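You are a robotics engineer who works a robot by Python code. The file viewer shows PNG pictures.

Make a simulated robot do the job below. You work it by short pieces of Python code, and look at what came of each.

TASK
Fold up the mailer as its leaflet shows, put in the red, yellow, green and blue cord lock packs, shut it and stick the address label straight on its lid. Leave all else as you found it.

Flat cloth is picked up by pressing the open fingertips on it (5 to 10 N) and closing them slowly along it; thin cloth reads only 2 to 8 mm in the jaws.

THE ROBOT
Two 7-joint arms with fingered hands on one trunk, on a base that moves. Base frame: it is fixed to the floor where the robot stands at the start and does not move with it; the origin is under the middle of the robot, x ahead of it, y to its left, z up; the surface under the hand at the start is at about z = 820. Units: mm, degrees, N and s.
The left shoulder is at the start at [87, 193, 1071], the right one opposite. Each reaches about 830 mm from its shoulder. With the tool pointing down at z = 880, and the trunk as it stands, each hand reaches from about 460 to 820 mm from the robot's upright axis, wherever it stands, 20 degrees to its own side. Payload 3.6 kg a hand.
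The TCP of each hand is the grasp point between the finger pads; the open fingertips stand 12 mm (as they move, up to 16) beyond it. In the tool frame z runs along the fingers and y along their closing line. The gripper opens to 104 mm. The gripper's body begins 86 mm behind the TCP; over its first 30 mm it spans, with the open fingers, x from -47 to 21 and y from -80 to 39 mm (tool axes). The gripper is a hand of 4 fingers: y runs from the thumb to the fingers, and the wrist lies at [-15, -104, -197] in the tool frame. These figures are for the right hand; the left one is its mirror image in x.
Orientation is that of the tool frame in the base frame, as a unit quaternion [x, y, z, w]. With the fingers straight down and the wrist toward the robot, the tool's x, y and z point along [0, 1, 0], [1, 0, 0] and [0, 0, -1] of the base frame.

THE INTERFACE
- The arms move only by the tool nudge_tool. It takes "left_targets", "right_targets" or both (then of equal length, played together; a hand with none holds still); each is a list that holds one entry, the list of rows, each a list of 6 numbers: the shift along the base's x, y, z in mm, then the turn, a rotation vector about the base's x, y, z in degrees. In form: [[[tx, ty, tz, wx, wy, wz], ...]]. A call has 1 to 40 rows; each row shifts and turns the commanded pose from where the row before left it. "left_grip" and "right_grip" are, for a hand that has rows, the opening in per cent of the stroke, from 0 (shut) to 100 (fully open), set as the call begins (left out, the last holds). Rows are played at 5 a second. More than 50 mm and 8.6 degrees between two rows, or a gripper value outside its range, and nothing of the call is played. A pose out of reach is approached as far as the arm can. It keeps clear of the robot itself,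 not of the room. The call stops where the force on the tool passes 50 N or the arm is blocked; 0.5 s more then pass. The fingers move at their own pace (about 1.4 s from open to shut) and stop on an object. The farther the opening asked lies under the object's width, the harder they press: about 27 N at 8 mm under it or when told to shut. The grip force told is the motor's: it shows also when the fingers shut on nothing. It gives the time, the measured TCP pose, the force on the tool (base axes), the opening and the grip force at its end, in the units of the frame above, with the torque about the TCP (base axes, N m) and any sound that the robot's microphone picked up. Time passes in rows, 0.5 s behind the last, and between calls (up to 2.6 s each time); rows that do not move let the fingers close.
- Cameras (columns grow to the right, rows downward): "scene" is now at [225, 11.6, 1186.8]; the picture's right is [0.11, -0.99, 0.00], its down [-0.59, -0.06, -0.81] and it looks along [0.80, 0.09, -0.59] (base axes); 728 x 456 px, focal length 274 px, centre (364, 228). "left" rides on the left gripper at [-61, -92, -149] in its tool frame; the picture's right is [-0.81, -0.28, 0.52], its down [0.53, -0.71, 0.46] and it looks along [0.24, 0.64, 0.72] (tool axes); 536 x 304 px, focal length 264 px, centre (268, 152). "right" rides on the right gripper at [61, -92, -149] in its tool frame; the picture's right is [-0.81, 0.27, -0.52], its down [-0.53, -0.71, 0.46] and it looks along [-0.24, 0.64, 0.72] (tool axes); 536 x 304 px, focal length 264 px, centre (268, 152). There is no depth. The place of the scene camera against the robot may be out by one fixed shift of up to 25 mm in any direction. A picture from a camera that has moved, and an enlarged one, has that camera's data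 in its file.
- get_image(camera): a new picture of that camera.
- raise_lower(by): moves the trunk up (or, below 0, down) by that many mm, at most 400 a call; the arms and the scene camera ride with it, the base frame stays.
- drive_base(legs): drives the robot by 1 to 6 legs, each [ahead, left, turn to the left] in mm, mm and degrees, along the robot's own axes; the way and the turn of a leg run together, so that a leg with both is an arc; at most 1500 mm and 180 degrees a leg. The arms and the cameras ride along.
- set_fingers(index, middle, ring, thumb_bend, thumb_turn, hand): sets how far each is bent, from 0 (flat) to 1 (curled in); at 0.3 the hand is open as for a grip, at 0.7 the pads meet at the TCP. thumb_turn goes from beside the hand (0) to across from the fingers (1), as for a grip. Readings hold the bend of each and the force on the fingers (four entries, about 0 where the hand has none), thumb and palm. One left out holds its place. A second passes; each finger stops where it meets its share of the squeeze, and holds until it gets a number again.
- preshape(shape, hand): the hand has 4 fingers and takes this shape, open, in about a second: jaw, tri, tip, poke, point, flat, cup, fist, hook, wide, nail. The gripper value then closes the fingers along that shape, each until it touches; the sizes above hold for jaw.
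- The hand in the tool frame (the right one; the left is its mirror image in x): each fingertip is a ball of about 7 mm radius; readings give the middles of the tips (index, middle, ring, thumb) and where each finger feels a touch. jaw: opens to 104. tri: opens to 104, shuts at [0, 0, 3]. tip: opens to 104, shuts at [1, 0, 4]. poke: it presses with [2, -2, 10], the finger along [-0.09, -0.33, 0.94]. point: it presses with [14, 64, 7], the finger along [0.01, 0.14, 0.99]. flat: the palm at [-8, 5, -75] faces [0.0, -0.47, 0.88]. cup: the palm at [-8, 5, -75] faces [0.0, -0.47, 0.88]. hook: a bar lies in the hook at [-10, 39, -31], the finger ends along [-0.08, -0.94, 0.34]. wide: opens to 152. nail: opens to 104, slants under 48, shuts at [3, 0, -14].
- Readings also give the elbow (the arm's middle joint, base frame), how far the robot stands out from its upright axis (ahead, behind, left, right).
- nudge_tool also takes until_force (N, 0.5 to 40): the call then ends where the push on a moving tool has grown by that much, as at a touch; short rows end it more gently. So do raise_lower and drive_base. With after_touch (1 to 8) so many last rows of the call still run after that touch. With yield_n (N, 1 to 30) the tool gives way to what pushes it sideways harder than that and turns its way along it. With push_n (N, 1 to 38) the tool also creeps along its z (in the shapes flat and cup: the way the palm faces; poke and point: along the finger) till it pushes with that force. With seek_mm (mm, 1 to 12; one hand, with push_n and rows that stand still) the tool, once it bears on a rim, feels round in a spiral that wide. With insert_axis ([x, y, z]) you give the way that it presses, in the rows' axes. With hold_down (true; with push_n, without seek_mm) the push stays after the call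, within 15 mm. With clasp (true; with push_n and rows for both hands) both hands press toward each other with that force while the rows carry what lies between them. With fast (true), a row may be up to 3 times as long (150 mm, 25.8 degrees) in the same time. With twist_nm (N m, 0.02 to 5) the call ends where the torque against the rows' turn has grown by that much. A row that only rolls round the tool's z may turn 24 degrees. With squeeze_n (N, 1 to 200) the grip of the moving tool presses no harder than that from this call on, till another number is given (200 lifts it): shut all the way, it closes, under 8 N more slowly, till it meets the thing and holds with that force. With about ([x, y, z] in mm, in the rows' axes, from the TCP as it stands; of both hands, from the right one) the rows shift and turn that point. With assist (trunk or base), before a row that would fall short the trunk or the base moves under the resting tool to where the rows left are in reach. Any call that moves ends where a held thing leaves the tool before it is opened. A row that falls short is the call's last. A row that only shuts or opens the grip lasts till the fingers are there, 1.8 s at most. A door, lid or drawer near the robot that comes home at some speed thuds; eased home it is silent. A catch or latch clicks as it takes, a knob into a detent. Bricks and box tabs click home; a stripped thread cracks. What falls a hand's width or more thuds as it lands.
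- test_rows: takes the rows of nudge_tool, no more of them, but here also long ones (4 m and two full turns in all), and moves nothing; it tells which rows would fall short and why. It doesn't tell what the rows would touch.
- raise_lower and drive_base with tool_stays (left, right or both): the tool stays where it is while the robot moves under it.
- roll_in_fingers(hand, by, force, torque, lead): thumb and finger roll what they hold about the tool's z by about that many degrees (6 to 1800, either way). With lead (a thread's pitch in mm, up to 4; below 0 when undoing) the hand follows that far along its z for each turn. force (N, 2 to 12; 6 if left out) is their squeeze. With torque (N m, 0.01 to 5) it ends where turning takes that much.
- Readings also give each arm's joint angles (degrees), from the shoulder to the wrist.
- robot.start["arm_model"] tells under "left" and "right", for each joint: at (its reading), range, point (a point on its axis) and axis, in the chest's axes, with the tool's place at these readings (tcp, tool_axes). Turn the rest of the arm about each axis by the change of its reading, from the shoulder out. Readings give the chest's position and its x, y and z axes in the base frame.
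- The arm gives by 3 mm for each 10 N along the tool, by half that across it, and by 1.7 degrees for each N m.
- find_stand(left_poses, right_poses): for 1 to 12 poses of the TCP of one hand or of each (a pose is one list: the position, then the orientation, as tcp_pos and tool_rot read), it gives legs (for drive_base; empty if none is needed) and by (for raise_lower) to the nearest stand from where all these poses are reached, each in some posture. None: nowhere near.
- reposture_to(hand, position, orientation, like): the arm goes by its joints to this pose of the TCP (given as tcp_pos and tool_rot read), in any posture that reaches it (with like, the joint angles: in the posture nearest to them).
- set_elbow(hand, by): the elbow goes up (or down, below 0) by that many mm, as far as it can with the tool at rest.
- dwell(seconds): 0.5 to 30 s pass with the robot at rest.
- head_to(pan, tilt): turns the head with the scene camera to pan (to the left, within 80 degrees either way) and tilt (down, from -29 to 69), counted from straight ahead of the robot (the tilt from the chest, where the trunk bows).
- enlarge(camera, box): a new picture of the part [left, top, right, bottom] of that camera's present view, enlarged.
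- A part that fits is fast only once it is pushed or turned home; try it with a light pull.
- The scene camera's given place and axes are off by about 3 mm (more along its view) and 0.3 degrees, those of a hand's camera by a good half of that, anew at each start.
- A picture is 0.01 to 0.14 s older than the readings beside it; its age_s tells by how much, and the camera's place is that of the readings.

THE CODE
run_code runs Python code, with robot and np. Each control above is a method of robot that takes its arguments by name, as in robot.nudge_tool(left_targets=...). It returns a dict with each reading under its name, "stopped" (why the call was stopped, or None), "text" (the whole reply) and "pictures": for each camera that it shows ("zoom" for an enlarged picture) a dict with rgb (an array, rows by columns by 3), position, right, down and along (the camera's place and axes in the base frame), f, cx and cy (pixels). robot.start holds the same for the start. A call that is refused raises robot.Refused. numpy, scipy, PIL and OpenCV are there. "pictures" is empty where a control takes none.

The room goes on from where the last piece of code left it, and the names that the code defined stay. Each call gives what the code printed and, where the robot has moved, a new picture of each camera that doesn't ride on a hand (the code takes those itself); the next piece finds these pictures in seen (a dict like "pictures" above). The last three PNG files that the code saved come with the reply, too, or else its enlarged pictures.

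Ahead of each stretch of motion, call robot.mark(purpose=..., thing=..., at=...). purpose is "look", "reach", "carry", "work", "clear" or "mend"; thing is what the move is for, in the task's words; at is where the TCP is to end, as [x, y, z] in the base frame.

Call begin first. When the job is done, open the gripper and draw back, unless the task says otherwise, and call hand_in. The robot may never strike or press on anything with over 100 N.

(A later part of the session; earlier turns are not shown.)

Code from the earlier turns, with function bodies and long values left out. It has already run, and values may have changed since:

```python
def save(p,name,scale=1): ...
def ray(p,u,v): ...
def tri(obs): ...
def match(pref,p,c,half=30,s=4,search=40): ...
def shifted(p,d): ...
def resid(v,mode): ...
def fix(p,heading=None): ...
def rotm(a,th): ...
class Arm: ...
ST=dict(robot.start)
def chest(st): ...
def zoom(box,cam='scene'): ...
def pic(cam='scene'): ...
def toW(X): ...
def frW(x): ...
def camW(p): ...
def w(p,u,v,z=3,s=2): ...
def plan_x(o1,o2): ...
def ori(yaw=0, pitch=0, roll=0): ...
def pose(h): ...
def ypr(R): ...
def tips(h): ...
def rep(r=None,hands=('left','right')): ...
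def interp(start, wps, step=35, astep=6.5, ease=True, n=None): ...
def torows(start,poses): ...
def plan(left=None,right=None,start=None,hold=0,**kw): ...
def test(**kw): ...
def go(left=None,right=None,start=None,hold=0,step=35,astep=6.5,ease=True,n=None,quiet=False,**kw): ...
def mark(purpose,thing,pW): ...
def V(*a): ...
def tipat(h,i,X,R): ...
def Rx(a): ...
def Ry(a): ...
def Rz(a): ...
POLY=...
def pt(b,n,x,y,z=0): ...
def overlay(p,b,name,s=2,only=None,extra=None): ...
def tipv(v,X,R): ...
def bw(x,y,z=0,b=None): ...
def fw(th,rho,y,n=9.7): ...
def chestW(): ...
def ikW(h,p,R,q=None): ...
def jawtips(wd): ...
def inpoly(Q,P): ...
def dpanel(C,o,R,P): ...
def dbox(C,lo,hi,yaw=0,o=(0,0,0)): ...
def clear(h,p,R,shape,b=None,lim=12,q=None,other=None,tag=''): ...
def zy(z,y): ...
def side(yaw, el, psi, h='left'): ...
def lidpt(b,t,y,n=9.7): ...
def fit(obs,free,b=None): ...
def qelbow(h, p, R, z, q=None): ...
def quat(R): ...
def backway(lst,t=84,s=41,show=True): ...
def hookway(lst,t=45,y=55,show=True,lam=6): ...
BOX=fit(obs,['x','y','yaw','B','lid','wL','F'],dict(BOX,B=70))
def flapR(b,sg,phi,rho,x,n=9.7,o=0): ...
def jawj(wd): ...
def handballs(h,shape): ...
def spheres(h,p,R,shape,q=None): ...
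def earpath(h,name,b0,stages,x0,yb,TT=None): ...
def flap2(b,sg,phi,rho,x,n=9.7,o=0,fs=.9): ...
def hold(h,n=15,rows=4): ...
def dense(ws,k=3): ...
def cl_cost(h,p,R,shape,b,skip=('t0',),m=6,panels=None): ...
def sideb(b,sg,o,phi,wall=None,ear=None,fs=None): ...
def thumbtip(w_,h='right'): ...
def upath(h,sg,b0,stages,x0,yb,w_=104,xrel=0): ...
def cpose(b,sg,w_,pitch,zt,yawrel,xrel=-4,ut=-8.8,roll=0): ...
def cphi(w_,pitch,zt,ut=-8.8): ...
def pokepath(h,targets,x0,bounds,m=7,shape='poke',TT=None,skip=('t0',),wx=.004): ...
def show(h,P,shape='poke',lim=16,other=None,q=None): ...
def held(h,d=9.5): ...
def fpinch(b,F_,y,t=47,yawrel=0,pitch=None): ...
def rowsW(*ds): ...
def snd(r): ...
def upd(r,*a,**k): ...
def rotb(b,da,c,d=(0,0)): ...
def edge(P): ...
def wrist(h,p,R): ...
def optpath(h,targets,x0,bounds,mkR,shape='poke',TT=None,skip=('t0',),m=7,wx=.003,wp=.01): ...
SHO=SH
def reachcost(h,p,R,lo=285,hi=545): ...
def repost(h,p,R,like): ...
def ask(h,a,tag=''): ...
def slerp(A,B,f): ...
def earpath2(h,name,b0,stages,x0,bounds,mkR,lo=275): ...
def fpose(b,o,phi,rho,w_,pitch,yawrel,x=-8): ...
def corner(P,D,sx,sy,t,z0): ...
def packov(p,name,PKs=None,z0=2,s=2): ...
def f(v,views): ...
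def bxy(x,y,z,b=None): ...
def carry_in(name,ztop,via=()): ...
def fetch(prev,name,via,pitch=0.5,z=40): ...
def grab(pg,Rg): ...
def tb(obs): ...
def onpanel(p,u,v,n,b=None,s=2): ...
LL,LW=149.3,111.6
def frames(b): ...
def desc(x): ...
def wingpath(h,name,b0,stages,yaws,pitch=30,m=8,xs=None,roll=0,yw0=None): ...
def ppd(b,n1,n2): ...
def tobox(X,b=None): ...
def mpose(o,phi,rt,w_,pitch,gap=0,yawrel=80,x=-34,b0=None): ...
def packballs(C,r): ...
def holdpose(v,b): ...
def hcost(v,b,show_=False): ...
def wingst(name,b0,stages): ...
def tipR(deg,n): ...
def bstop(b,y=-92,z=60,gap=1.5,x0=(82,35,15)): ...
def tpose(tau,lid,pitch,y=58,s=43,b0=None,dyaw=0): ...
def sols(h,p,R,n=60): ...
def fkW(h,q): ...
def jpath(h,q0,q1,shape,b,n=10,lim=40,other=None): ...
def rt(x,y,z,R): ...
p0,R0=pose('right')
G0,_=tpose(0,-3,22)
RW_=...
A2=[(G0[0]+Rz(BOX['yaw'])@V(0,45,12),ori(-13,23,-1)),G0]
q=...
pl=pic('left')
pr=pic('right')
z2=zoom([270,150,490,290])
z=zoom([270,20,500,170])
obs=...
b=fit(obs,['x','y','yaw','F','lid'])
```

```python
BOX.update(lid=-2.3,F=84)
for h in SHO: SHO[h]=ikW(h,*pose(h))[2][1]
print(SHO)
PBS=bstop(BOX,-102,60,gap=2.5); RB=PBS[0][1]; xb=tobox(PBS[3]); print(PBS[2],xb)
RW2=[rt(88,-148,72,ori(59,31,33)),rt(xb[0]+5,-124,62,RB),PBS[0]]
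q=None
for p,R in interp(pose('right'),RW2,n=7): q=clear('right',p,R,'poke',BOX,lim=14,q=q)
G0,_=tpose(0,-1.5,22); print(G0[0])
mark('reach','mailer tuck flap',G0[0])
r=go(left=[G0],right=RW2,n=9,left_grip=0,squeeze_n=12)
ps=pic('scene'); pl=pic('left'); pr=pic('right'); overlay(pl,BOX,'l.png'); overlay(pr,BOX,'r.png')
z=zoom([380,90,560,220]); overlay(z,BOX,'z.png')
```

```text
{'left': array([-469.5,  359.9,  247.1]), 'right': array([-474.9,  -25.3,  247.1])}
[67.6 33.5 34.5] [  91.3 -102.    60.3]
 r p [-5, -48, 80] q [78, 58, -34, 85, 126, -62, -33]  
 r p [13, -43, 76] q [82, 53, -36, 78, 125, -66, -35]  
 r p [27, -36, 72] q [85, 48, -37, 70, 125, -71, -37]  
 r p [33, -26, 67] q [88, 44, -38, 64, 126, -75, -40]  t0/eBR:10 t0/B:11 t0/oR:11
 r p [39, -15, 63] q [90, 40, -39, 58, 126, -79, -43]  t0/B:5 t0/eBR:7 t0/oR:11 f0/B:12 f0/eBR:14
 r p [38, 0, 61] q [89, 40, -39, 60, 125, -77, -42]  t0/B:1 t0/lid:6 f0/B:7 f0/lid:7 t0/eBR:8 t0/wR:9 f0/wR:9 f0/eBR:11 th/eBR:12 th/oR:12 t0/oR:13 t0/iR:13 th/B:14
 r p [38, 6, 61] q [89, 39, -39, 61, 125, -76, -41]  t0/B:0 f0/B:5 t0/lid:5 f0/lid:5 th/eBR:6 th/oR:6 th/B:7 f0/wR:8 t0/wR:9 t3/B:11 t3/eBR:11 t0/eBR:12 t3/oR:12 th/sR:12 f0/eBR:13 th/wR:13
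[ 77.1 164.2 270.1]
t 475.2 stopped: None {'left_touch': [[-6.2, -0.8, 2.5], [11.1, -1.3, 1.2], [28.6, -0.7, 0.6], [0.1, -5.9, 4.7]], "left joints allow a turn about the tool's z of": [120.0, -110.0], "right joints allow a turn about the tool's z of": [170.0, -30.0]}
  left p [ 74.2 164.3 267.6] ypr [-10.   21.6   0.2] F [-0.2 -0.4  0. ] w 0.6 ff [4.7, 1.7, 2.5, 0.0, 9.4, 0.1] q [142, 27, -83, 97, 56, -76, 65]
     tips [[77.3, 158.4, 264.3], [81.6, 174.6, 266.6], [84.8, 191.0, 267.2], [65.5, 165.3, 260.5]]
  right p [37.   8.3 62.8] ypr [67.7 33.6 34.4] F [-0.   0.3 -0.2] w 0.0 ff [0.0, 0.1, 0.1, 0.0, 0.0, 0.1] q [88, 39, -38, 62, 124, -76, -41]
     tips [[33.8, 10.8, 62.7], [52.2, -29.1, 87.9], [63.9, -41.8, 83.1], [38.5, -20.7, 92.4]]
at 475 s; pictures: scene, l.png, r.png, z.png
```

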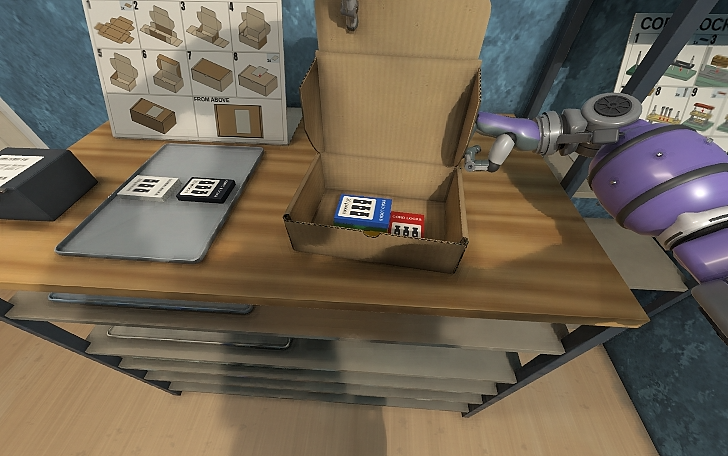

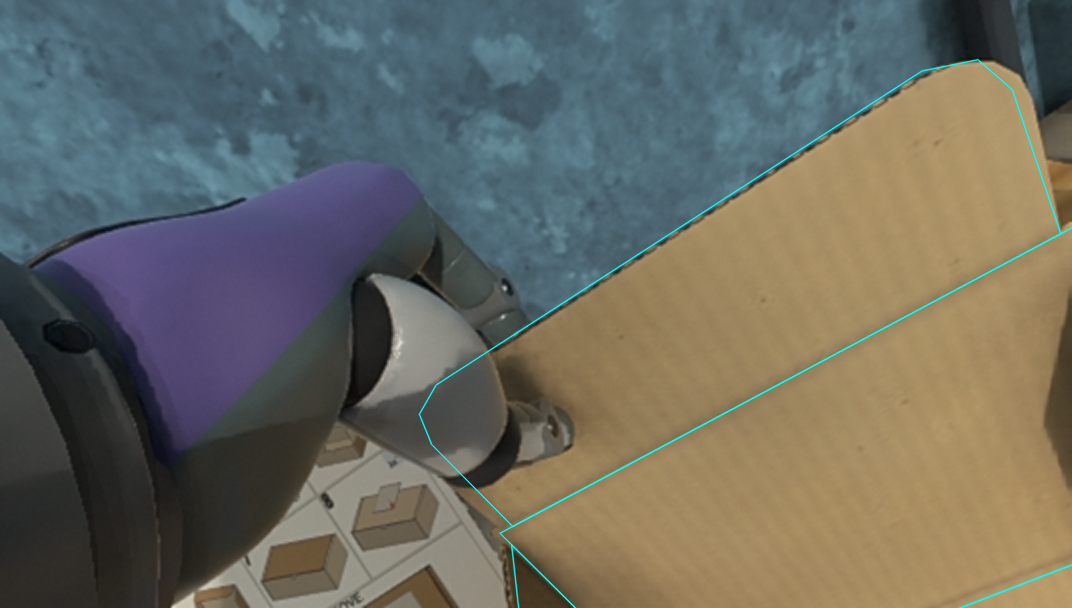

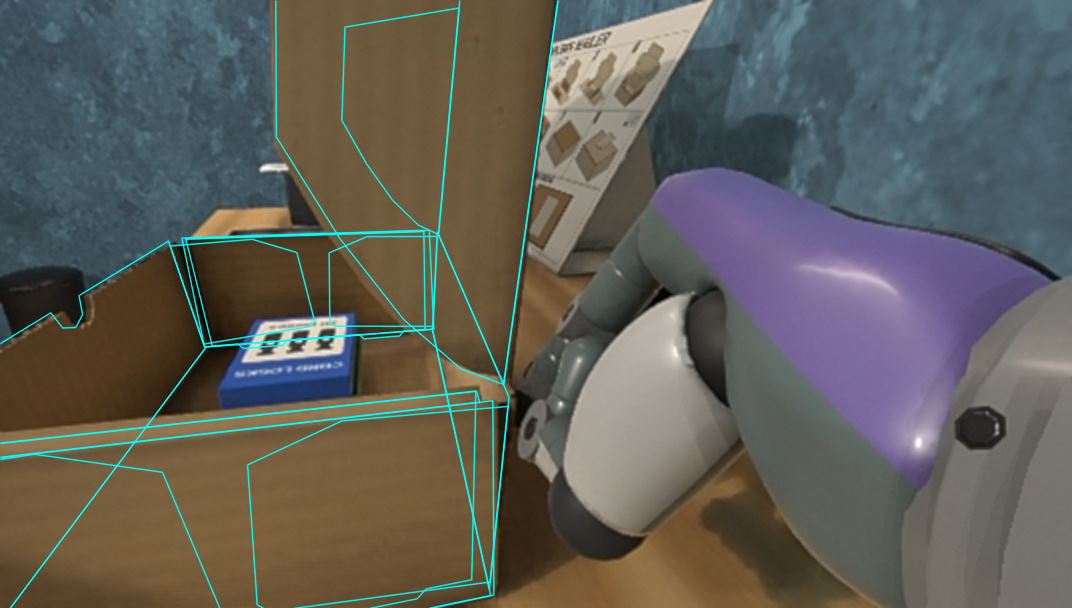

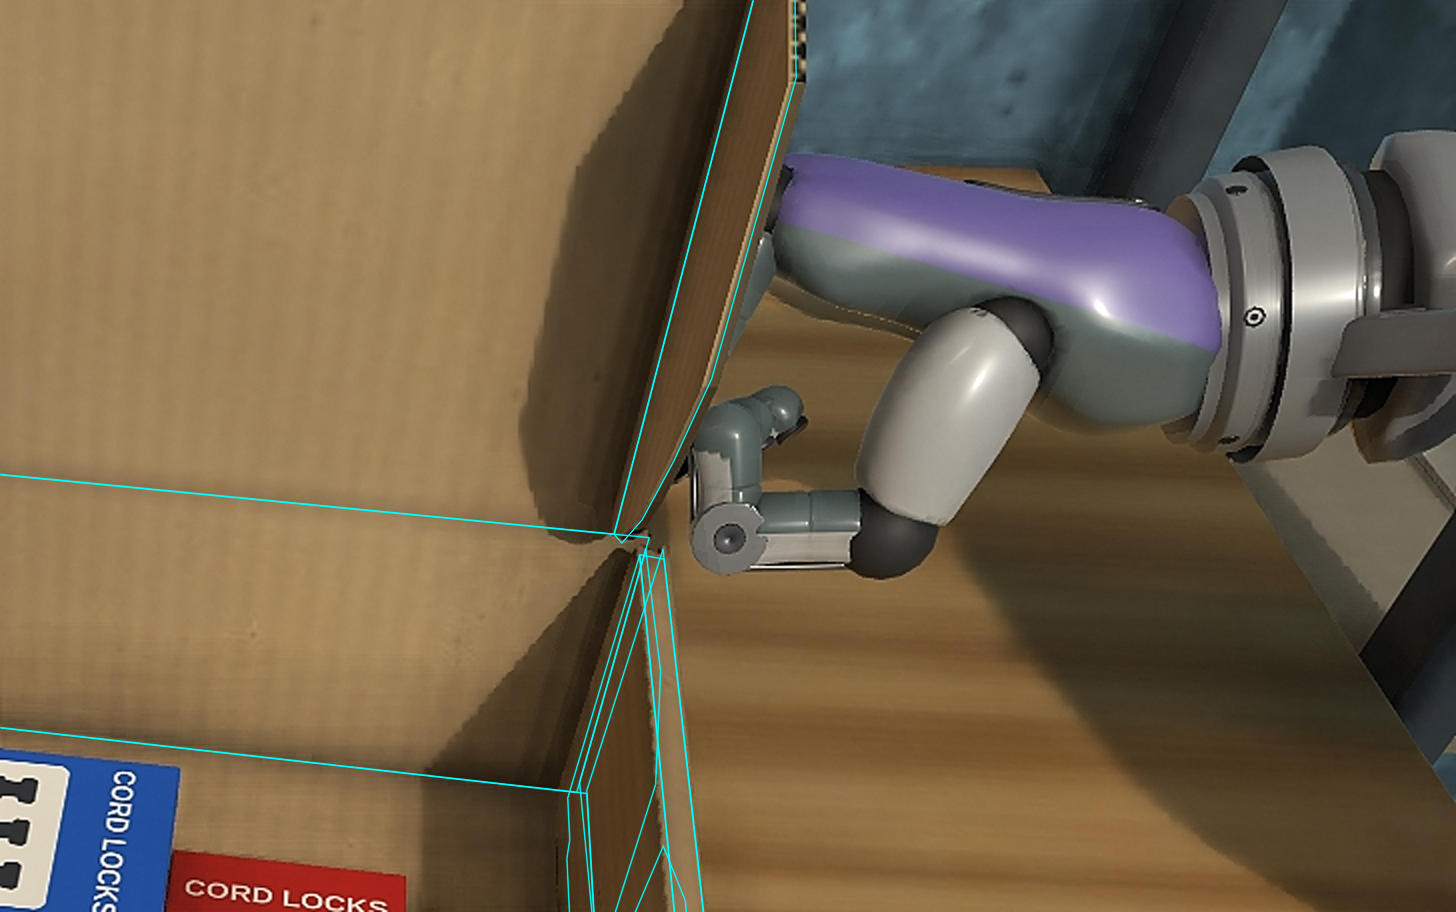

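```python
BOX['z']=2.4
PC=V(0,-3.3,3.5); p,R=pose('left'); Xp=p+R@PC; xb=tobox(Xp); H1=tobox(pt(BOX,'lid',0,0)); s0=np.hypot(*(xb-H1)[[0,2]])-LL; y0=xb[1]
print(xb,H1,s0,np.degrees(np.arctan2(*(xb-H1)[[0,2]])))
def tp2(tau,lid,pitch):
    b=dict(BOX,tuck=tau,lid=lid); X=pt(b,'tuck',s0,y0,0); R=ori(-10,pitch,0); return (X-R@PC,R)
F1=[tp2(3,2,29),tp2(10,4,38),tp2(22,4,46),tp2(36,3,51)]
print([np.round(x[0],1) for x in F1])
mark('work','mailer tuck flap',tp2(98,2,74)[0])
r=go(left=F1,step=8,astep=3.5)
ps=pic('scene'); pl=pic('left'); pr=pic('right'); b=dict(BOX,tuck=36,lid=3); overlay(pl,b,'l.png'); overlay(pr,b,'r.png'); overlay(ps,b,'s.png')
print(ST['left_ft_torque'])
```

```text
[ 98.9  57.6 263.1] [82.9  0.  77.3] 37.2053873366622 4.926749659416526
[array([ 65.6, 165.9, 268.3]), array([ 54. , 168.1, 268.1]), array([ 45.9, 169.6, 266.1]), array([ 40.7, 170.5, 262.1])]
t 477.8 stopped: None {'left_touch': [[-7.6, 10.6, -24.2], [10.8, -0.1, 1.1], [27.6, 0.9, -1.0], [-0.2, -6.2, 4.9]], "left joints allow a turn about the tool's z of": [70.0, -90.0]}
  left p [ 40.7 170.1 265.2] ypr [-10.3  50.8  -0.3] F [-2.4  0.2  3.5] w 0.0 ff [7.6, 3.5, 5.2, 0.0, 15.9, 0.0] q [135, 35, -89, 124, 13, -80, 89]
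     tips [[45.5, 163.0, 266.0], [47.9, 180.3, 266.9], [49.1, 197.3, 268.4], [36.5, 170.1, 256.0]]
[0.14, 0.26, -0.08]
at 478 s; pictures: scene, l.png, r.png, s.png
```

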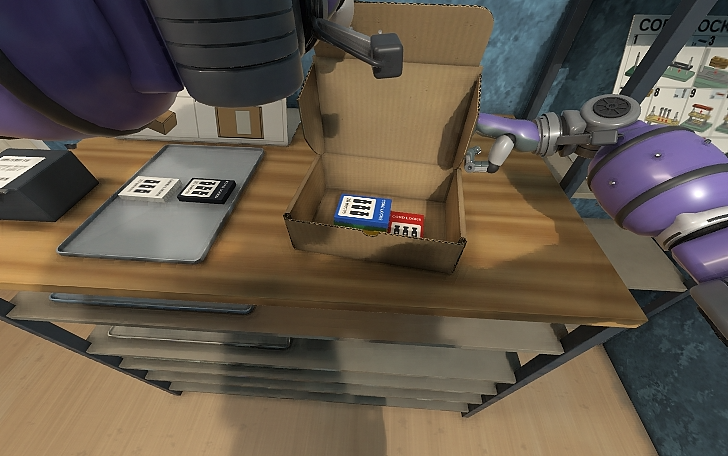

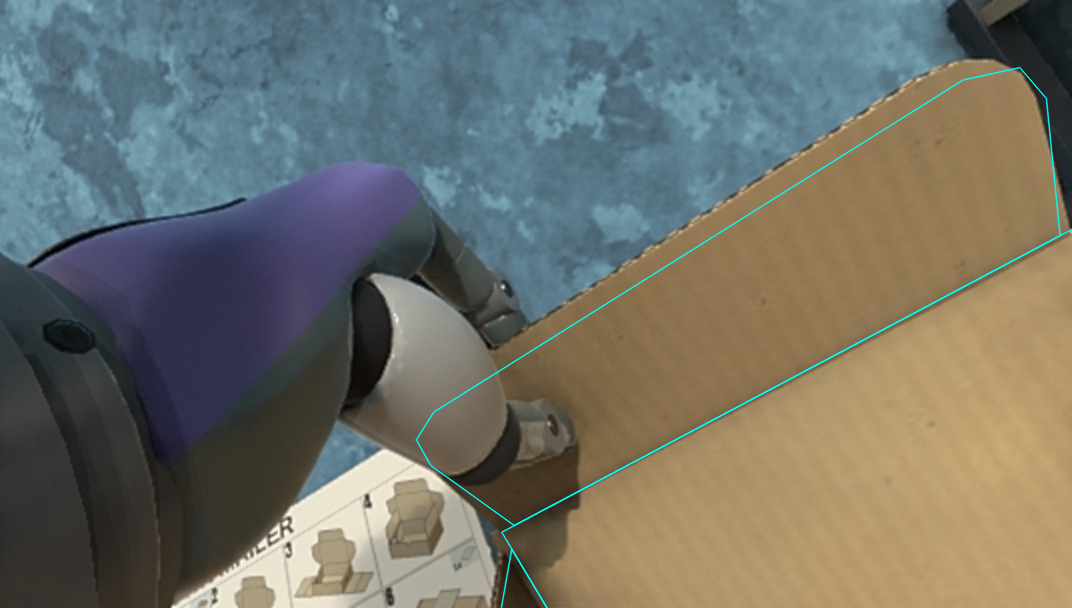

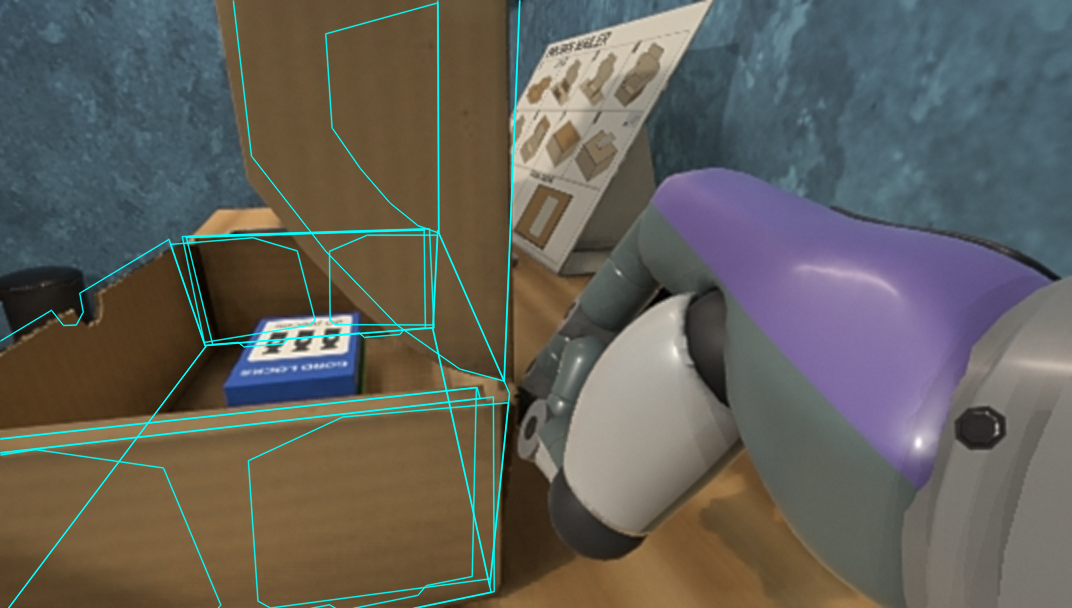

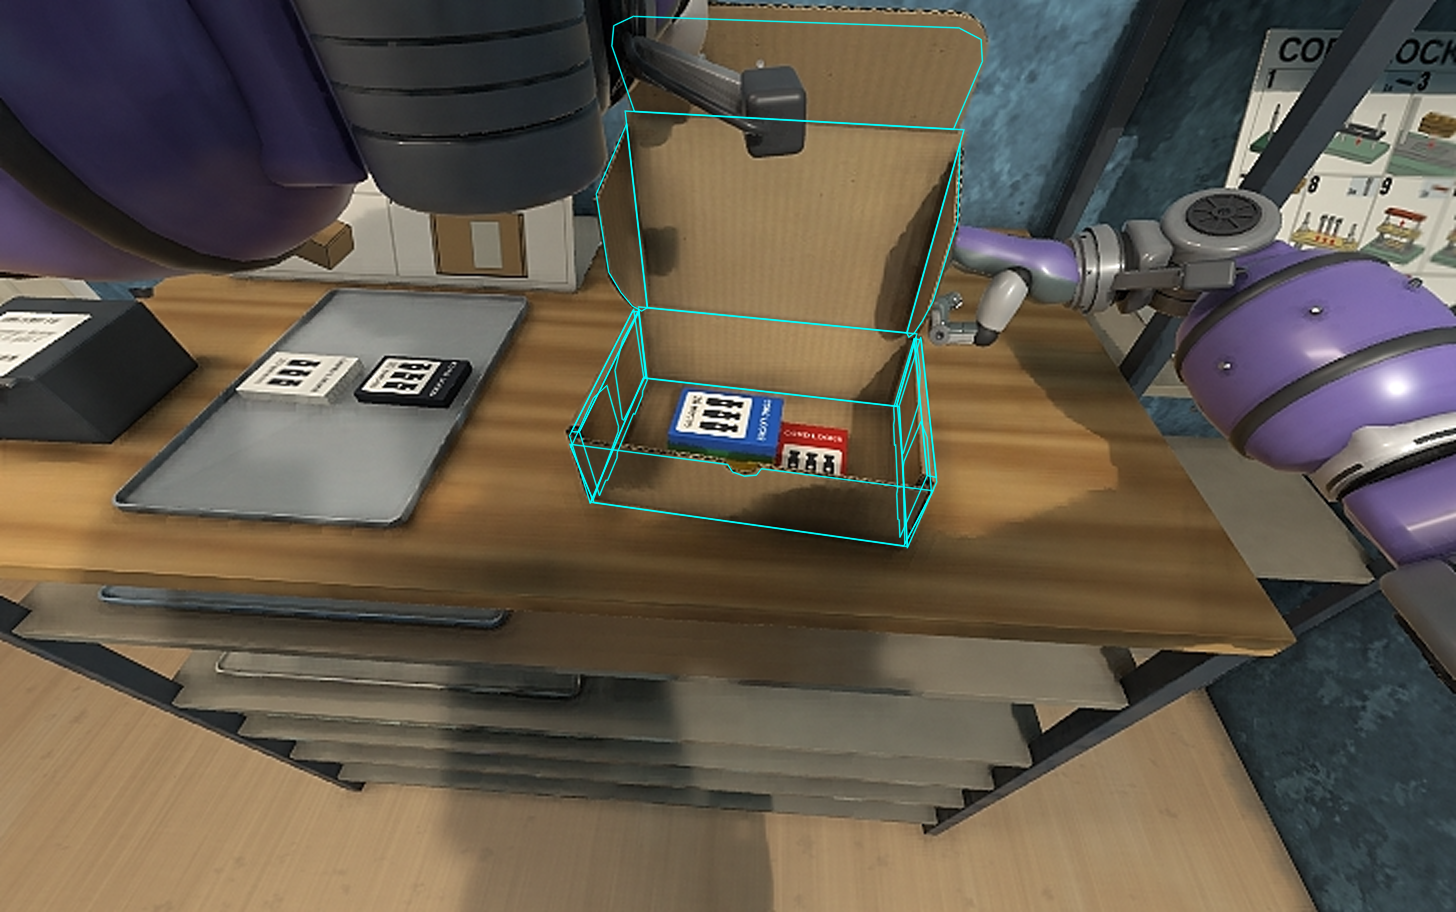

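```python
F2=[tp2(38,4,55),tp2(55,4,61),tp2(72,3,67),tp2(86,3,72),tp2(99,3,77)]
test(left=F2,step=7,astep=3.5)
r=go(left=F2,step=7,astep=3.5)
ps=pic('scene'); pl=pic('left'); pr=pic('right'); b=dict(BOX,tuck=99,lid=3); overlay(pl,b,'l.png'); overlay(pr,b,'r.png'); overlay(ps,b,'s.png')
print(ST['left_ft_torque'],F2[-1][0]); rep(hands=['right'])
```

```text
every row is in reach
left fingertips at the last pose, as now bent (base frame): [[476.0, -428.0, 1046.0], [481.0, -412.0, 1048.0], [485.0, -395.0, 1048.0], [475.0, -421.0, 1033.0]]
t 480.4 stopped: None {'left_touch': [[-5.1, -0.3, 4.9], [10.8, 0.0, 3.6], [28.1, -0.9, 0.6], [0.2, -3.5, 1.9]], 'right_touch': [[8.1, -3.5, 4.0], None, None, None], "left joints allow a turn about the tool's z of": [90.0, -120.0]}
  left p [ 23.  174.2 227.4] ypr [-10.   77.8   0.5] F [-1.8 -1.1  6.6] w 0.0 ff [7.8, 6.3, 3.4, 0.1, 10.9, 0.0] q [122, 35, -104, 127, -36, -89, 102]
     tips [[27.3, 167.9, 231.5], [28.9, 184.8, 231.4], [29.4, 202.1, 232.0], [24.5, 173.3, 218.3]]
[0.12, -0.13, -0.05] [ 22.9 173.8 226. ]
  right p [36.7  7.7 63.1] ypr [67.6 33.8 34.4] F [ 1.3  0.  -0.5] w 0.0 ff [0.5, 0.0, 0.0, 0.0, 0.0, 0.0] q [89, 40, -40, 62, 126, -75, -41]
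     tips [[34.6, 9.6, 62.4], [51.8, -29.8, 88.1], [63.5, -42.5, 83.3], [39.4, -20.2, 92.6]]
at 480 s; pictures: scene, l.png, r.png, s.png
```

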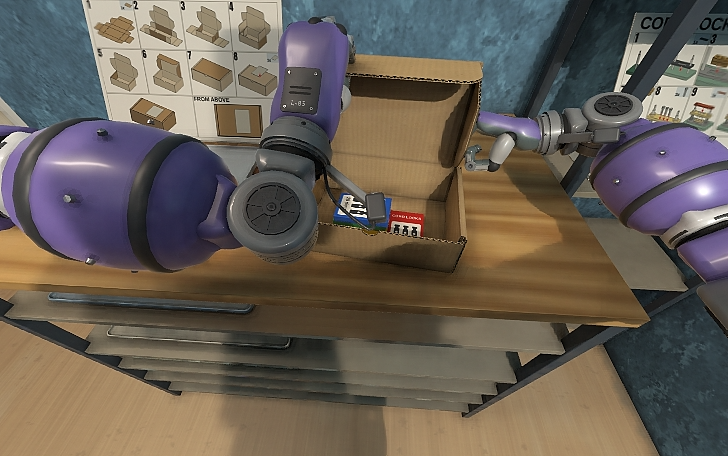

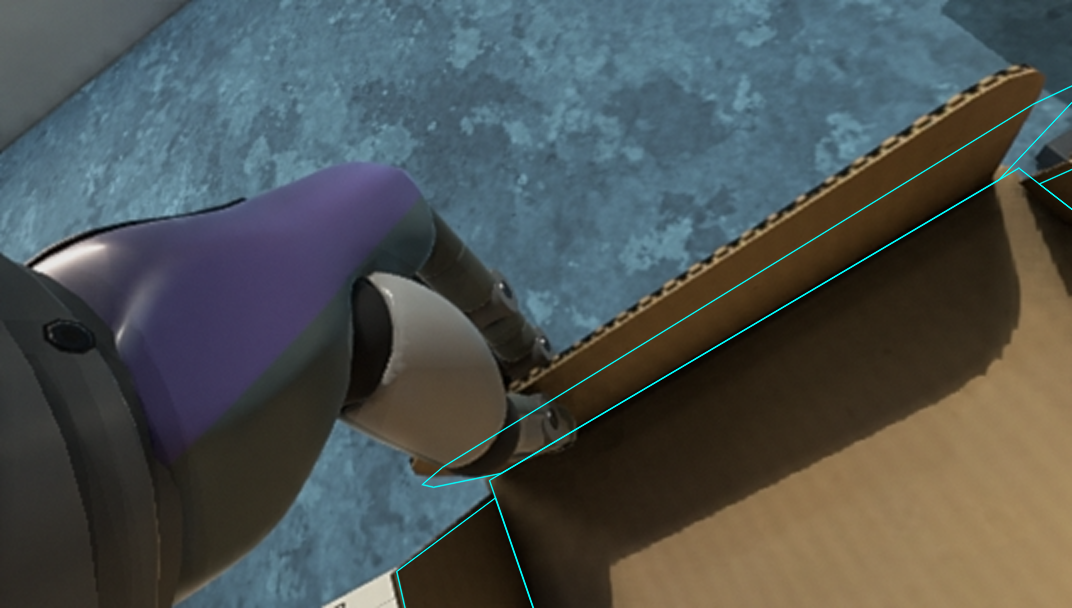

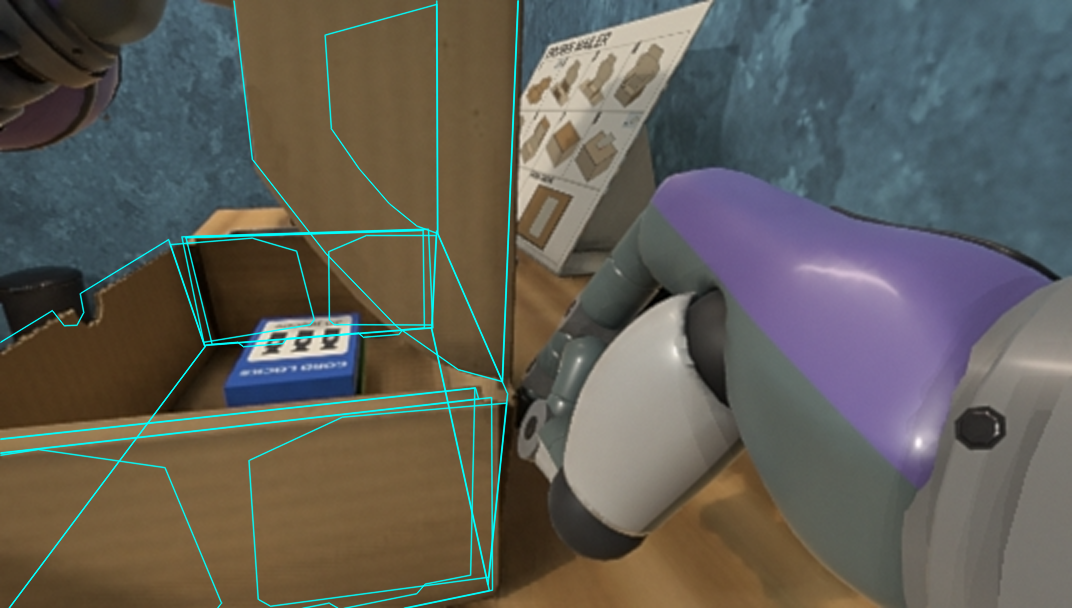

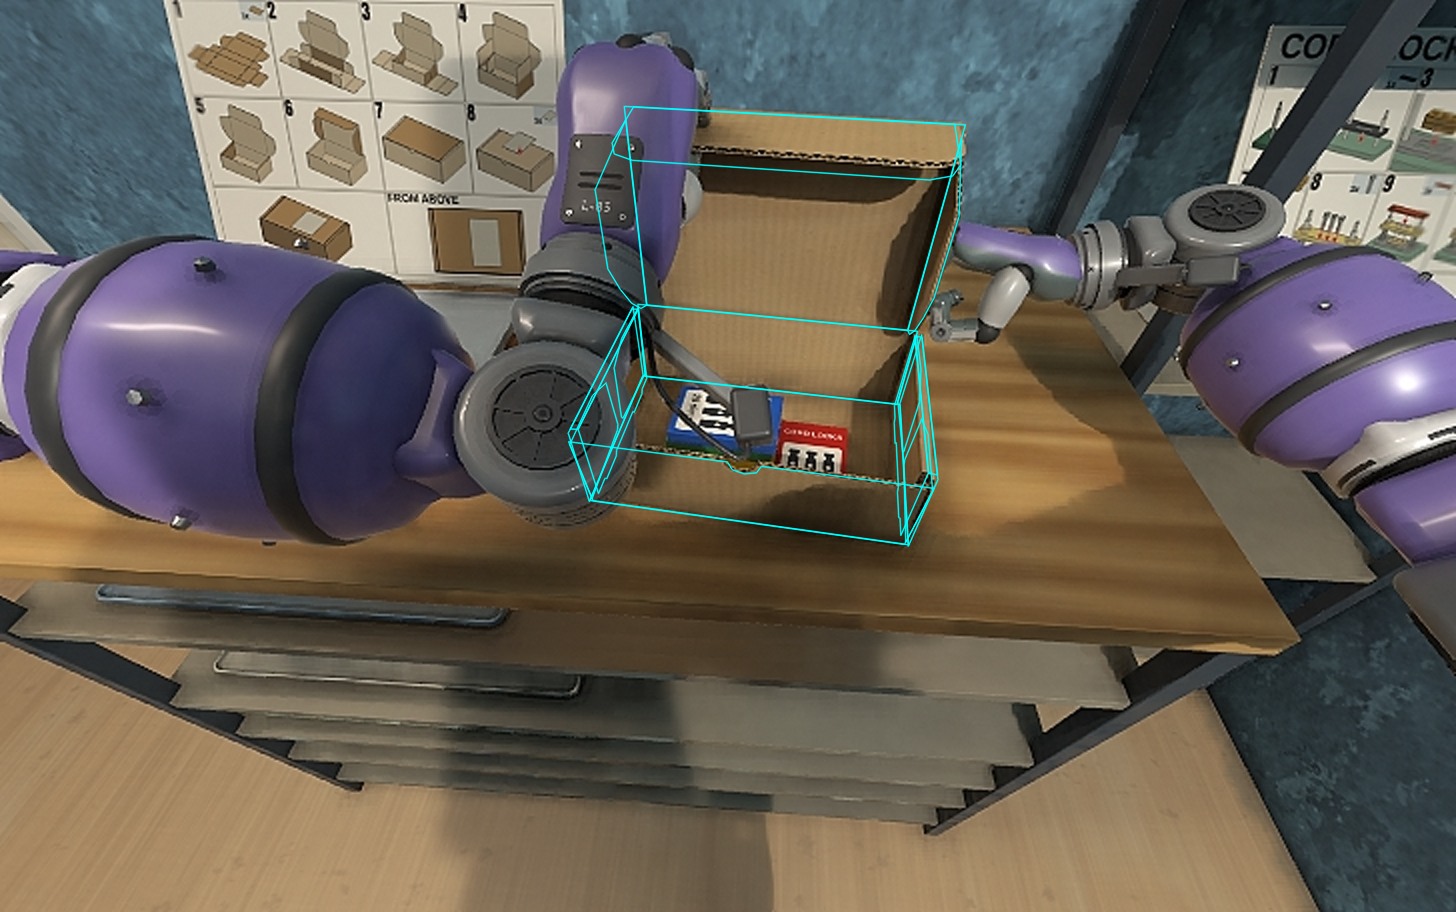

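```python
z=zoom([330,35,500,141]); save(z,'z.png',2); zl=zoom([336,10,536,124],'left'); save(zl,'zl.png',2)
z2=zoom([310,150,490,290]); save(z2,'z2.png',2)
```

```text
at 480 s; pictures: z.png, zl.png, z2.png
```

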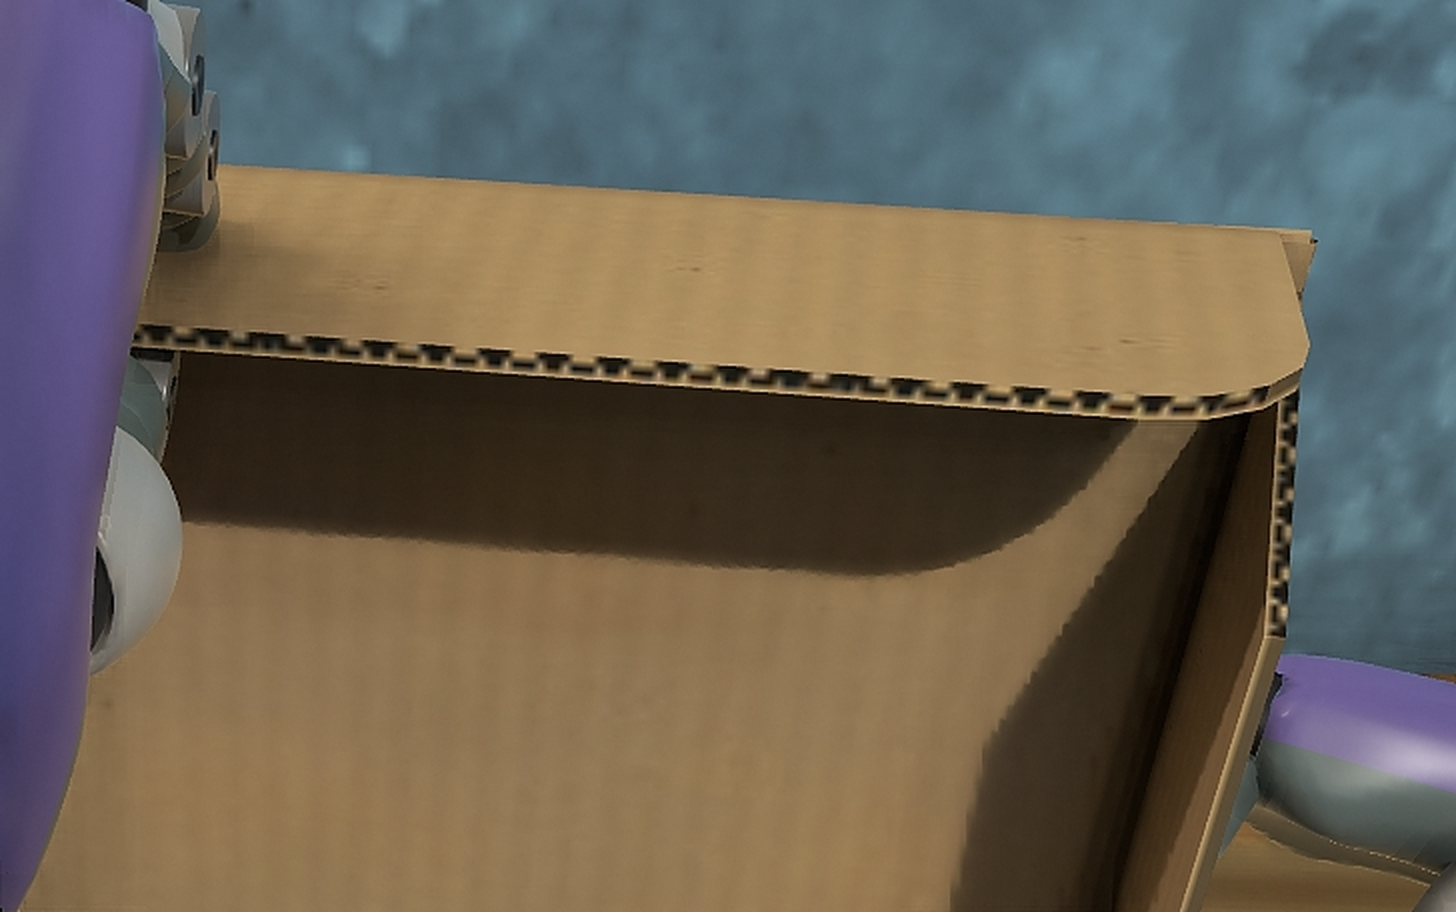

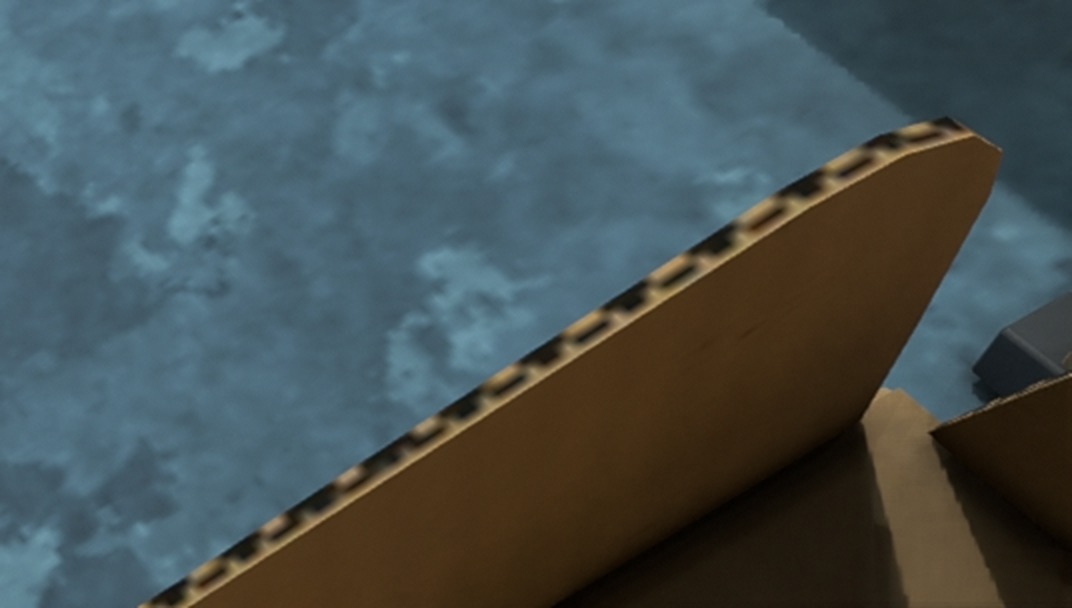

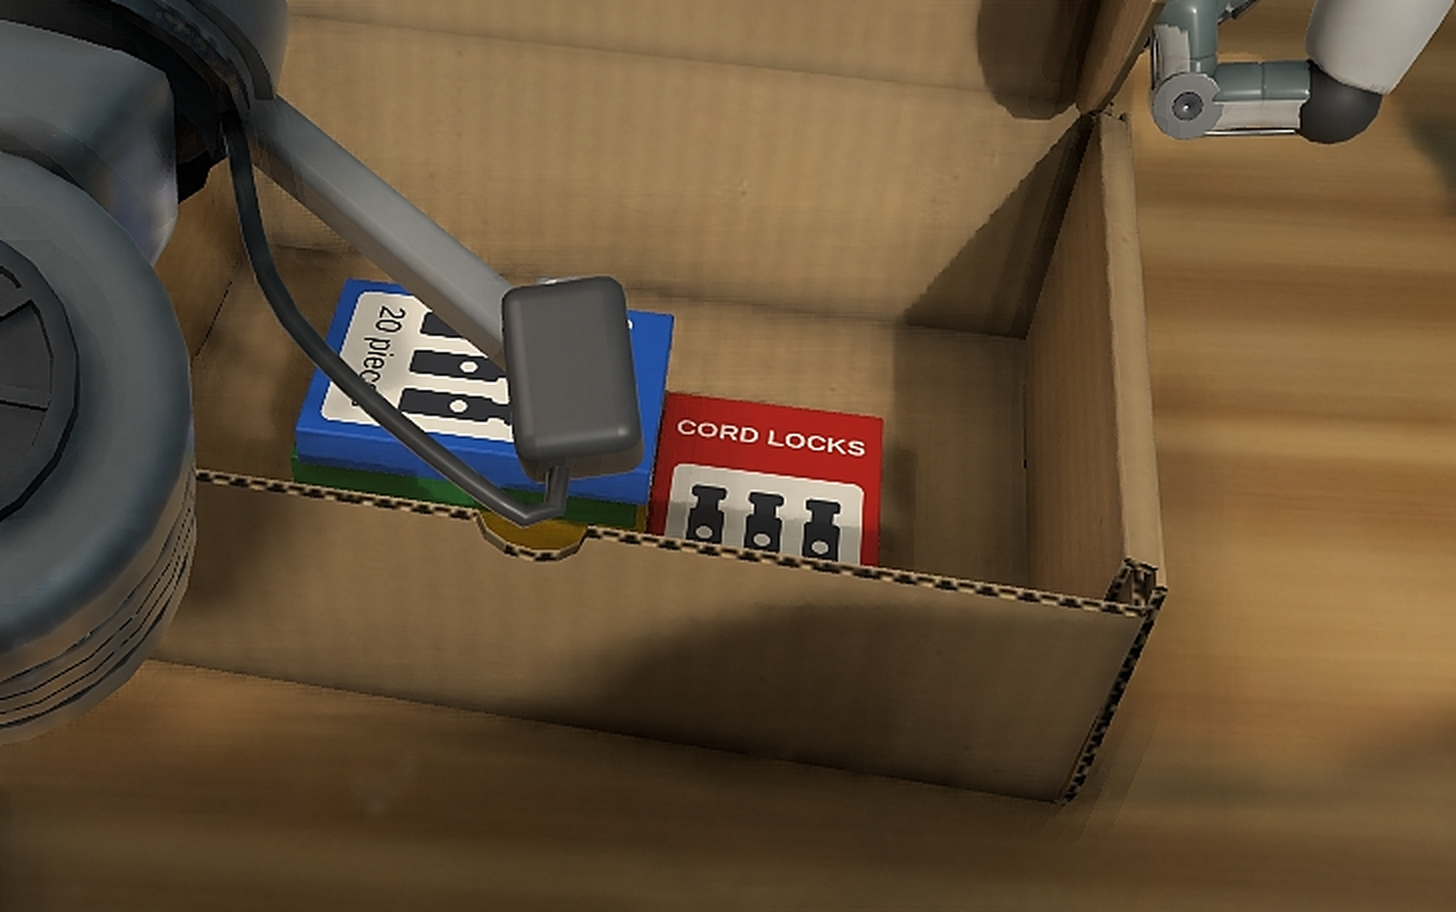

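```python
b=fit([(z2,1066,803,'base',-76.3,-121.2,-1.3),(z2,1145,613,'F',-75.2,-118.6),(z2,478,516,'F',-75.2,11),(z2,586,530,'F',-75.2,-11),(z2,1022,338,'base',75,-114,1.3)],['x','y','yaw','F'],dict(BOX,z=1.35))
BOX.update({k:b[k] for k in('x','y','yaw','F')})
def side2(obs,b=None):
    # edge parallel to box y seen in several pictures -> (x,z) in box frame
    b=b or BOX; A=[];c=[]
    for p,u,v in obs:
        o,d=ray(camW(p),u/2,v/2); o=tobox(o,b); d=Rz(b['yaw']).T@d; n=V(d[2],-d[0],0)[:2]; n/=np.linalg.norm(n); A.append(n); c.append(n@o[[0,2]])
    x=np.linalg.lstsq(np.array(A),np.array(c),rcond=None)[0]; return np.round(x,1),np.round(np.array(A)@x-c,1)
T=side2([(z,300,346),(z,700,376),(z,1100,405),(zl,200,577),(zl,500,385),(zl,750,222)]); print('tip',T)
H=side2([(z,300,170),(z,800,201),(z,1250,230),(zl,570,596),(zl,850,430)]); print('hinge',H)
print(tobox(pt(dict(BOX,lid=3,tuck=90),'tuck',69,0)),tobox(pt(dict(BOX,lid=3,tuck=90),'tuck',0,0)),tobox(tips('left')[0]),tobox(tips('left')[3]),tobox(tips('right')[0]))
```

```text
{'x': -33.3, 'y': 127.9, 'yaw': -11.3, 'F': 85.0} res mm [0.8, 0.8, 0.3, 0.5, 0.6]
tip (array([ 15.7, 227.4]), array([ 0.3, -0. , -0.3,  0. , -0.1,  0. ]))
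hinge (array([ 86.9, 227.7]), array([ 0.3,  0. , -0.3,  0.1, -0.1]))
[ 19.1   0.  228.9] [ 88.1  -0.  226.5] [ 51.6  51.1 231.5] [ 47.8  55.9 218.3] [  89.8 -102.7   62.4]
at 480 s; pictures: none, as the robot has not moved
```

```python
POLY['tuck']=[(0,-104.2),(51,-104.2),(64.5,-99),(70.5,-86),(70.5,86),(64.5,99),(51,104.2),(0,104.2)]
BOX.update(z=1.9,lid=-2.3,tuck=44)
WJ=66
def tb(x,y,z,pitch,dy=0): return (bxy(x,y,z),ori(BOX['yaw']+dy,pitch,0))
def thp(tau,lid,s,pitch,off=7.5,y=-70,wd=None,b0=None):
    wd=wd or WJ; b=dict(b0 or BOX,tuck=tau,lid=lid); X=pt(b,'tuck',s,y,-off); R=ori(b['yaw'],pitch,0); return tipv(V(0,-(wd/2+7),2.5),X,R),b
T0,b0=thp(44,-2.3,59,6,off=17); print(tobox(T0[0]))
RG=[tb(60,57,250,63),tb(63,40,282,40),tb(72,-5,306,20),tb(100,-55,310,9),T0]
oth=spheres('right',*pose('right'),'poke')[:2]
q=None
for p,R in interp(pose('left'),RG,n=14)[1:]: q=clear('left',p,R,WJ,BOX,lim=14,q=q,other=oth)
CL=[(44,-2.3,59,6),(54,11,57,8),(66,22,55,11),(80,33,52,15),(91,44,50,19),(97,55,48.5,22),(97,64,47.5,24),(97,70,47,24),(97,73,46.5,23)]
for x in CL:
    (p,R),b=thp(*x); q=clear('left',p,R,WJ,b,lim=14,q=q,other=oth,tag=str(x)+str(np.round(tobox(pt(b,'tuck',70.5,0)))[[0,2]]))
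test(left=RG+[thp(*x)[0] for x in CL],step=30,astep=8)
```

```text
[119.7 -70.  289. ]
 l p [31, 173, 241] q [127, 36, -99, 128, -20, -84, 99]  t1/tuck:-6 t0/tuck:-6 t2/tuck:-4 f1/tuck:-1 f0/tuck:-1 f2/tuck:3
 l p [37, 172, 250] q [130, 37, -96, 128, -9, -81, 96]  f1/tuck:7 t1/tuck:7 t2/tuck:7 t0/tuck:7 f0/tuck:7 f2/tuck:9
 l p [37, 168, 258] q [133, 36, -93, 127, 3, -80, 93]  
 l p [36, 163, 267] q [137, 35, -90, 125, 14, -79, 90]  
 l p [36, 159, 275] q [140, 33, -88, 121, 25, -79, 86]  
 l p [36, 153, 283] q [143, 31, -86, 117, 35, -78, 82]  
 l p [36, 139, 290] q [145, 28, -84, 111, 44, -79, 78]  
 l p [36, 126, 297] q [147, 24, -83, 104, 53, -79, 73]  
 l p [36, 112, 304] q [148, 19, -82, 96, 60, -81, 69]  
 l p [44, 86, 308] q [149, 12, -81, 84, 66, -82, 63]  t3/tuck:12
 l p [53, 57, 310] q [150, 3, -81, 68, 71, -83, 56]  t3/tuck:10
 l p [65, 42, 296] q [149, -1, -81, 60, 72, -82, 52]  t3/tuck:5
 l p [70, 36, 289] q [148, -3, -81, 56, 73, -81, 51]  t3/tuck:7 th/tuck:14
(44, -2.3, 59, 6)[ 60. 281.] l p [63, 37, 283] q [148, -2, -82, 60, 72, -82, 53]  t3/tuck:-3 th/tuck:6
(54, 11, 57, 8)[  6. 261.] l p [13, 47, 268] q [148, 6, -82, 82, 70, -85, 66]  t3/tuck:-3 th/tuck:10
(66, 22, 55, 11)[-31. 228.] l p [-23, 54, 244] q [147, 10, -83, 97, 67, -87, 77]  t3/tuck:-3
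(80, 33, 52, 15)[-54. 187.] l p [-48, 59, 212] q [146, 12, -86, 109, 60, -88, 87]  t3/tuck:-3
(91, 44, 50, 19)[-65. 148.] l p [-64, 63, 182] q [144, 13, -90, 117, 53, -90, 96]  t3/tuck:-3
(97, 55, 48.5, 22)[-70. 114.] l p [-75, 65, 153] q [142, 12, -94, 122, 46, -92, 102]  t3/tuck:-3 t1/lid:12 t0/lid:12 t2/lid:13
(97, 64, 47.5, 24)[-74.  89.] l p [-82, 66, 132] q [140, 11, -98, 125, 41, -94, 106]  t3/tuck:-3 t1/lid:7 t0/lid:7 t2/lid:10
(97, 70, 47, 24)[-74.  73.] l p [-85, 67, 116] q [139, 11, -100, 126, 39, -94, 108]  t3/tuck:-3 t1/lid:3 t0/lid:3 t2/lid:5
(97, 73, 46.5, 23)[-74.  65.] l p [-85, 67, 108] q [138, 10, -100, 126, 39, -94, 108]  t3/tuck:-3 t1/lid:-1 t0/lid:-1 t2/lid:2 t3/F:8 th/tuck:14
every row is in reach
left fingertips at the last pose, as now bent (base frame): [[354.0, -517.0, 921.0], [359.0, -502.0, 922.0], [363.0, -485.0, 925.0], [343.0, -508.0, 917.0]]
at 480 s; pictures: scene
```

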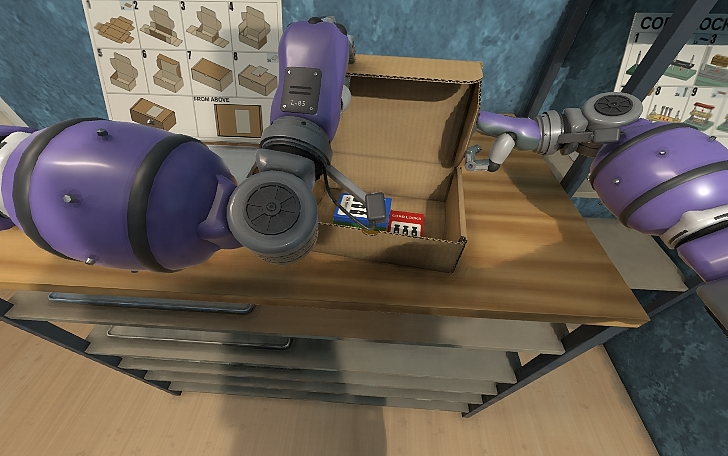

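```python
RG=[tb(60,57,250,64),tb(62,42,285,41),tb(70,-3,313,21),tb(96,-55,319,9),tb(112,-70,309,6)]
mark('reach','mailer tuck flap',T0[0])
r=go(left=RG,step=24,astep=6.5,left_grip=WJ/1.04)
ps=pic('scene'); pl=pic('left'); pr=pic('right'); overlay(pl,BOX,'l.png'); overlay(pr,BOX,'r.png'); overlay(ps,BOX,'s.png')
print(ST['left_fingertips']); rep(hands=['right'])
```

```text
t 483.8 stopped: None {"left joints allow a turn about the tool's z of": [60.0, -40.0]}
  left p [ 61.5  36.2 304.7] ypr [-11.    5.5   0.1] F [ 1.  -0.3 -0.5] w 64.6 ff [0.1, 0.0, 0.1, 0.0, 0.0, 0.1] q [150, -4, -81, 56, 74, -83, 50]
     tips [[98.4, 23.1, 305.0], [103.3, 39.8, 305.2], [107.0, 55.2, 308.6], [21.8, 44.7, 297.8]]
[[-5.8, 38.6, 3.4], [11.5, 40.2, 3.4], [27.3, 41.2, 0.1], [0.8, -41.1, 3.0]]
  right p [37.2  8.  62.8] ypr [67.7 33.7 34.4] F [0.6 0.7 0.3] w 0.0 ff [0.0, 0.0, 0.0, 0.0, 0.0, 0.1] q [89, 40, -40, 62, 126, -75, -41]
     tips [[35.4, 11.8, 62.4], [52.4, -29.4, 87.8], [64.1, -42.1, 83.0], [40.0, -19.9, 92.3]]
at 484 s; pictures: scene, l.png, r.png, s.png
```

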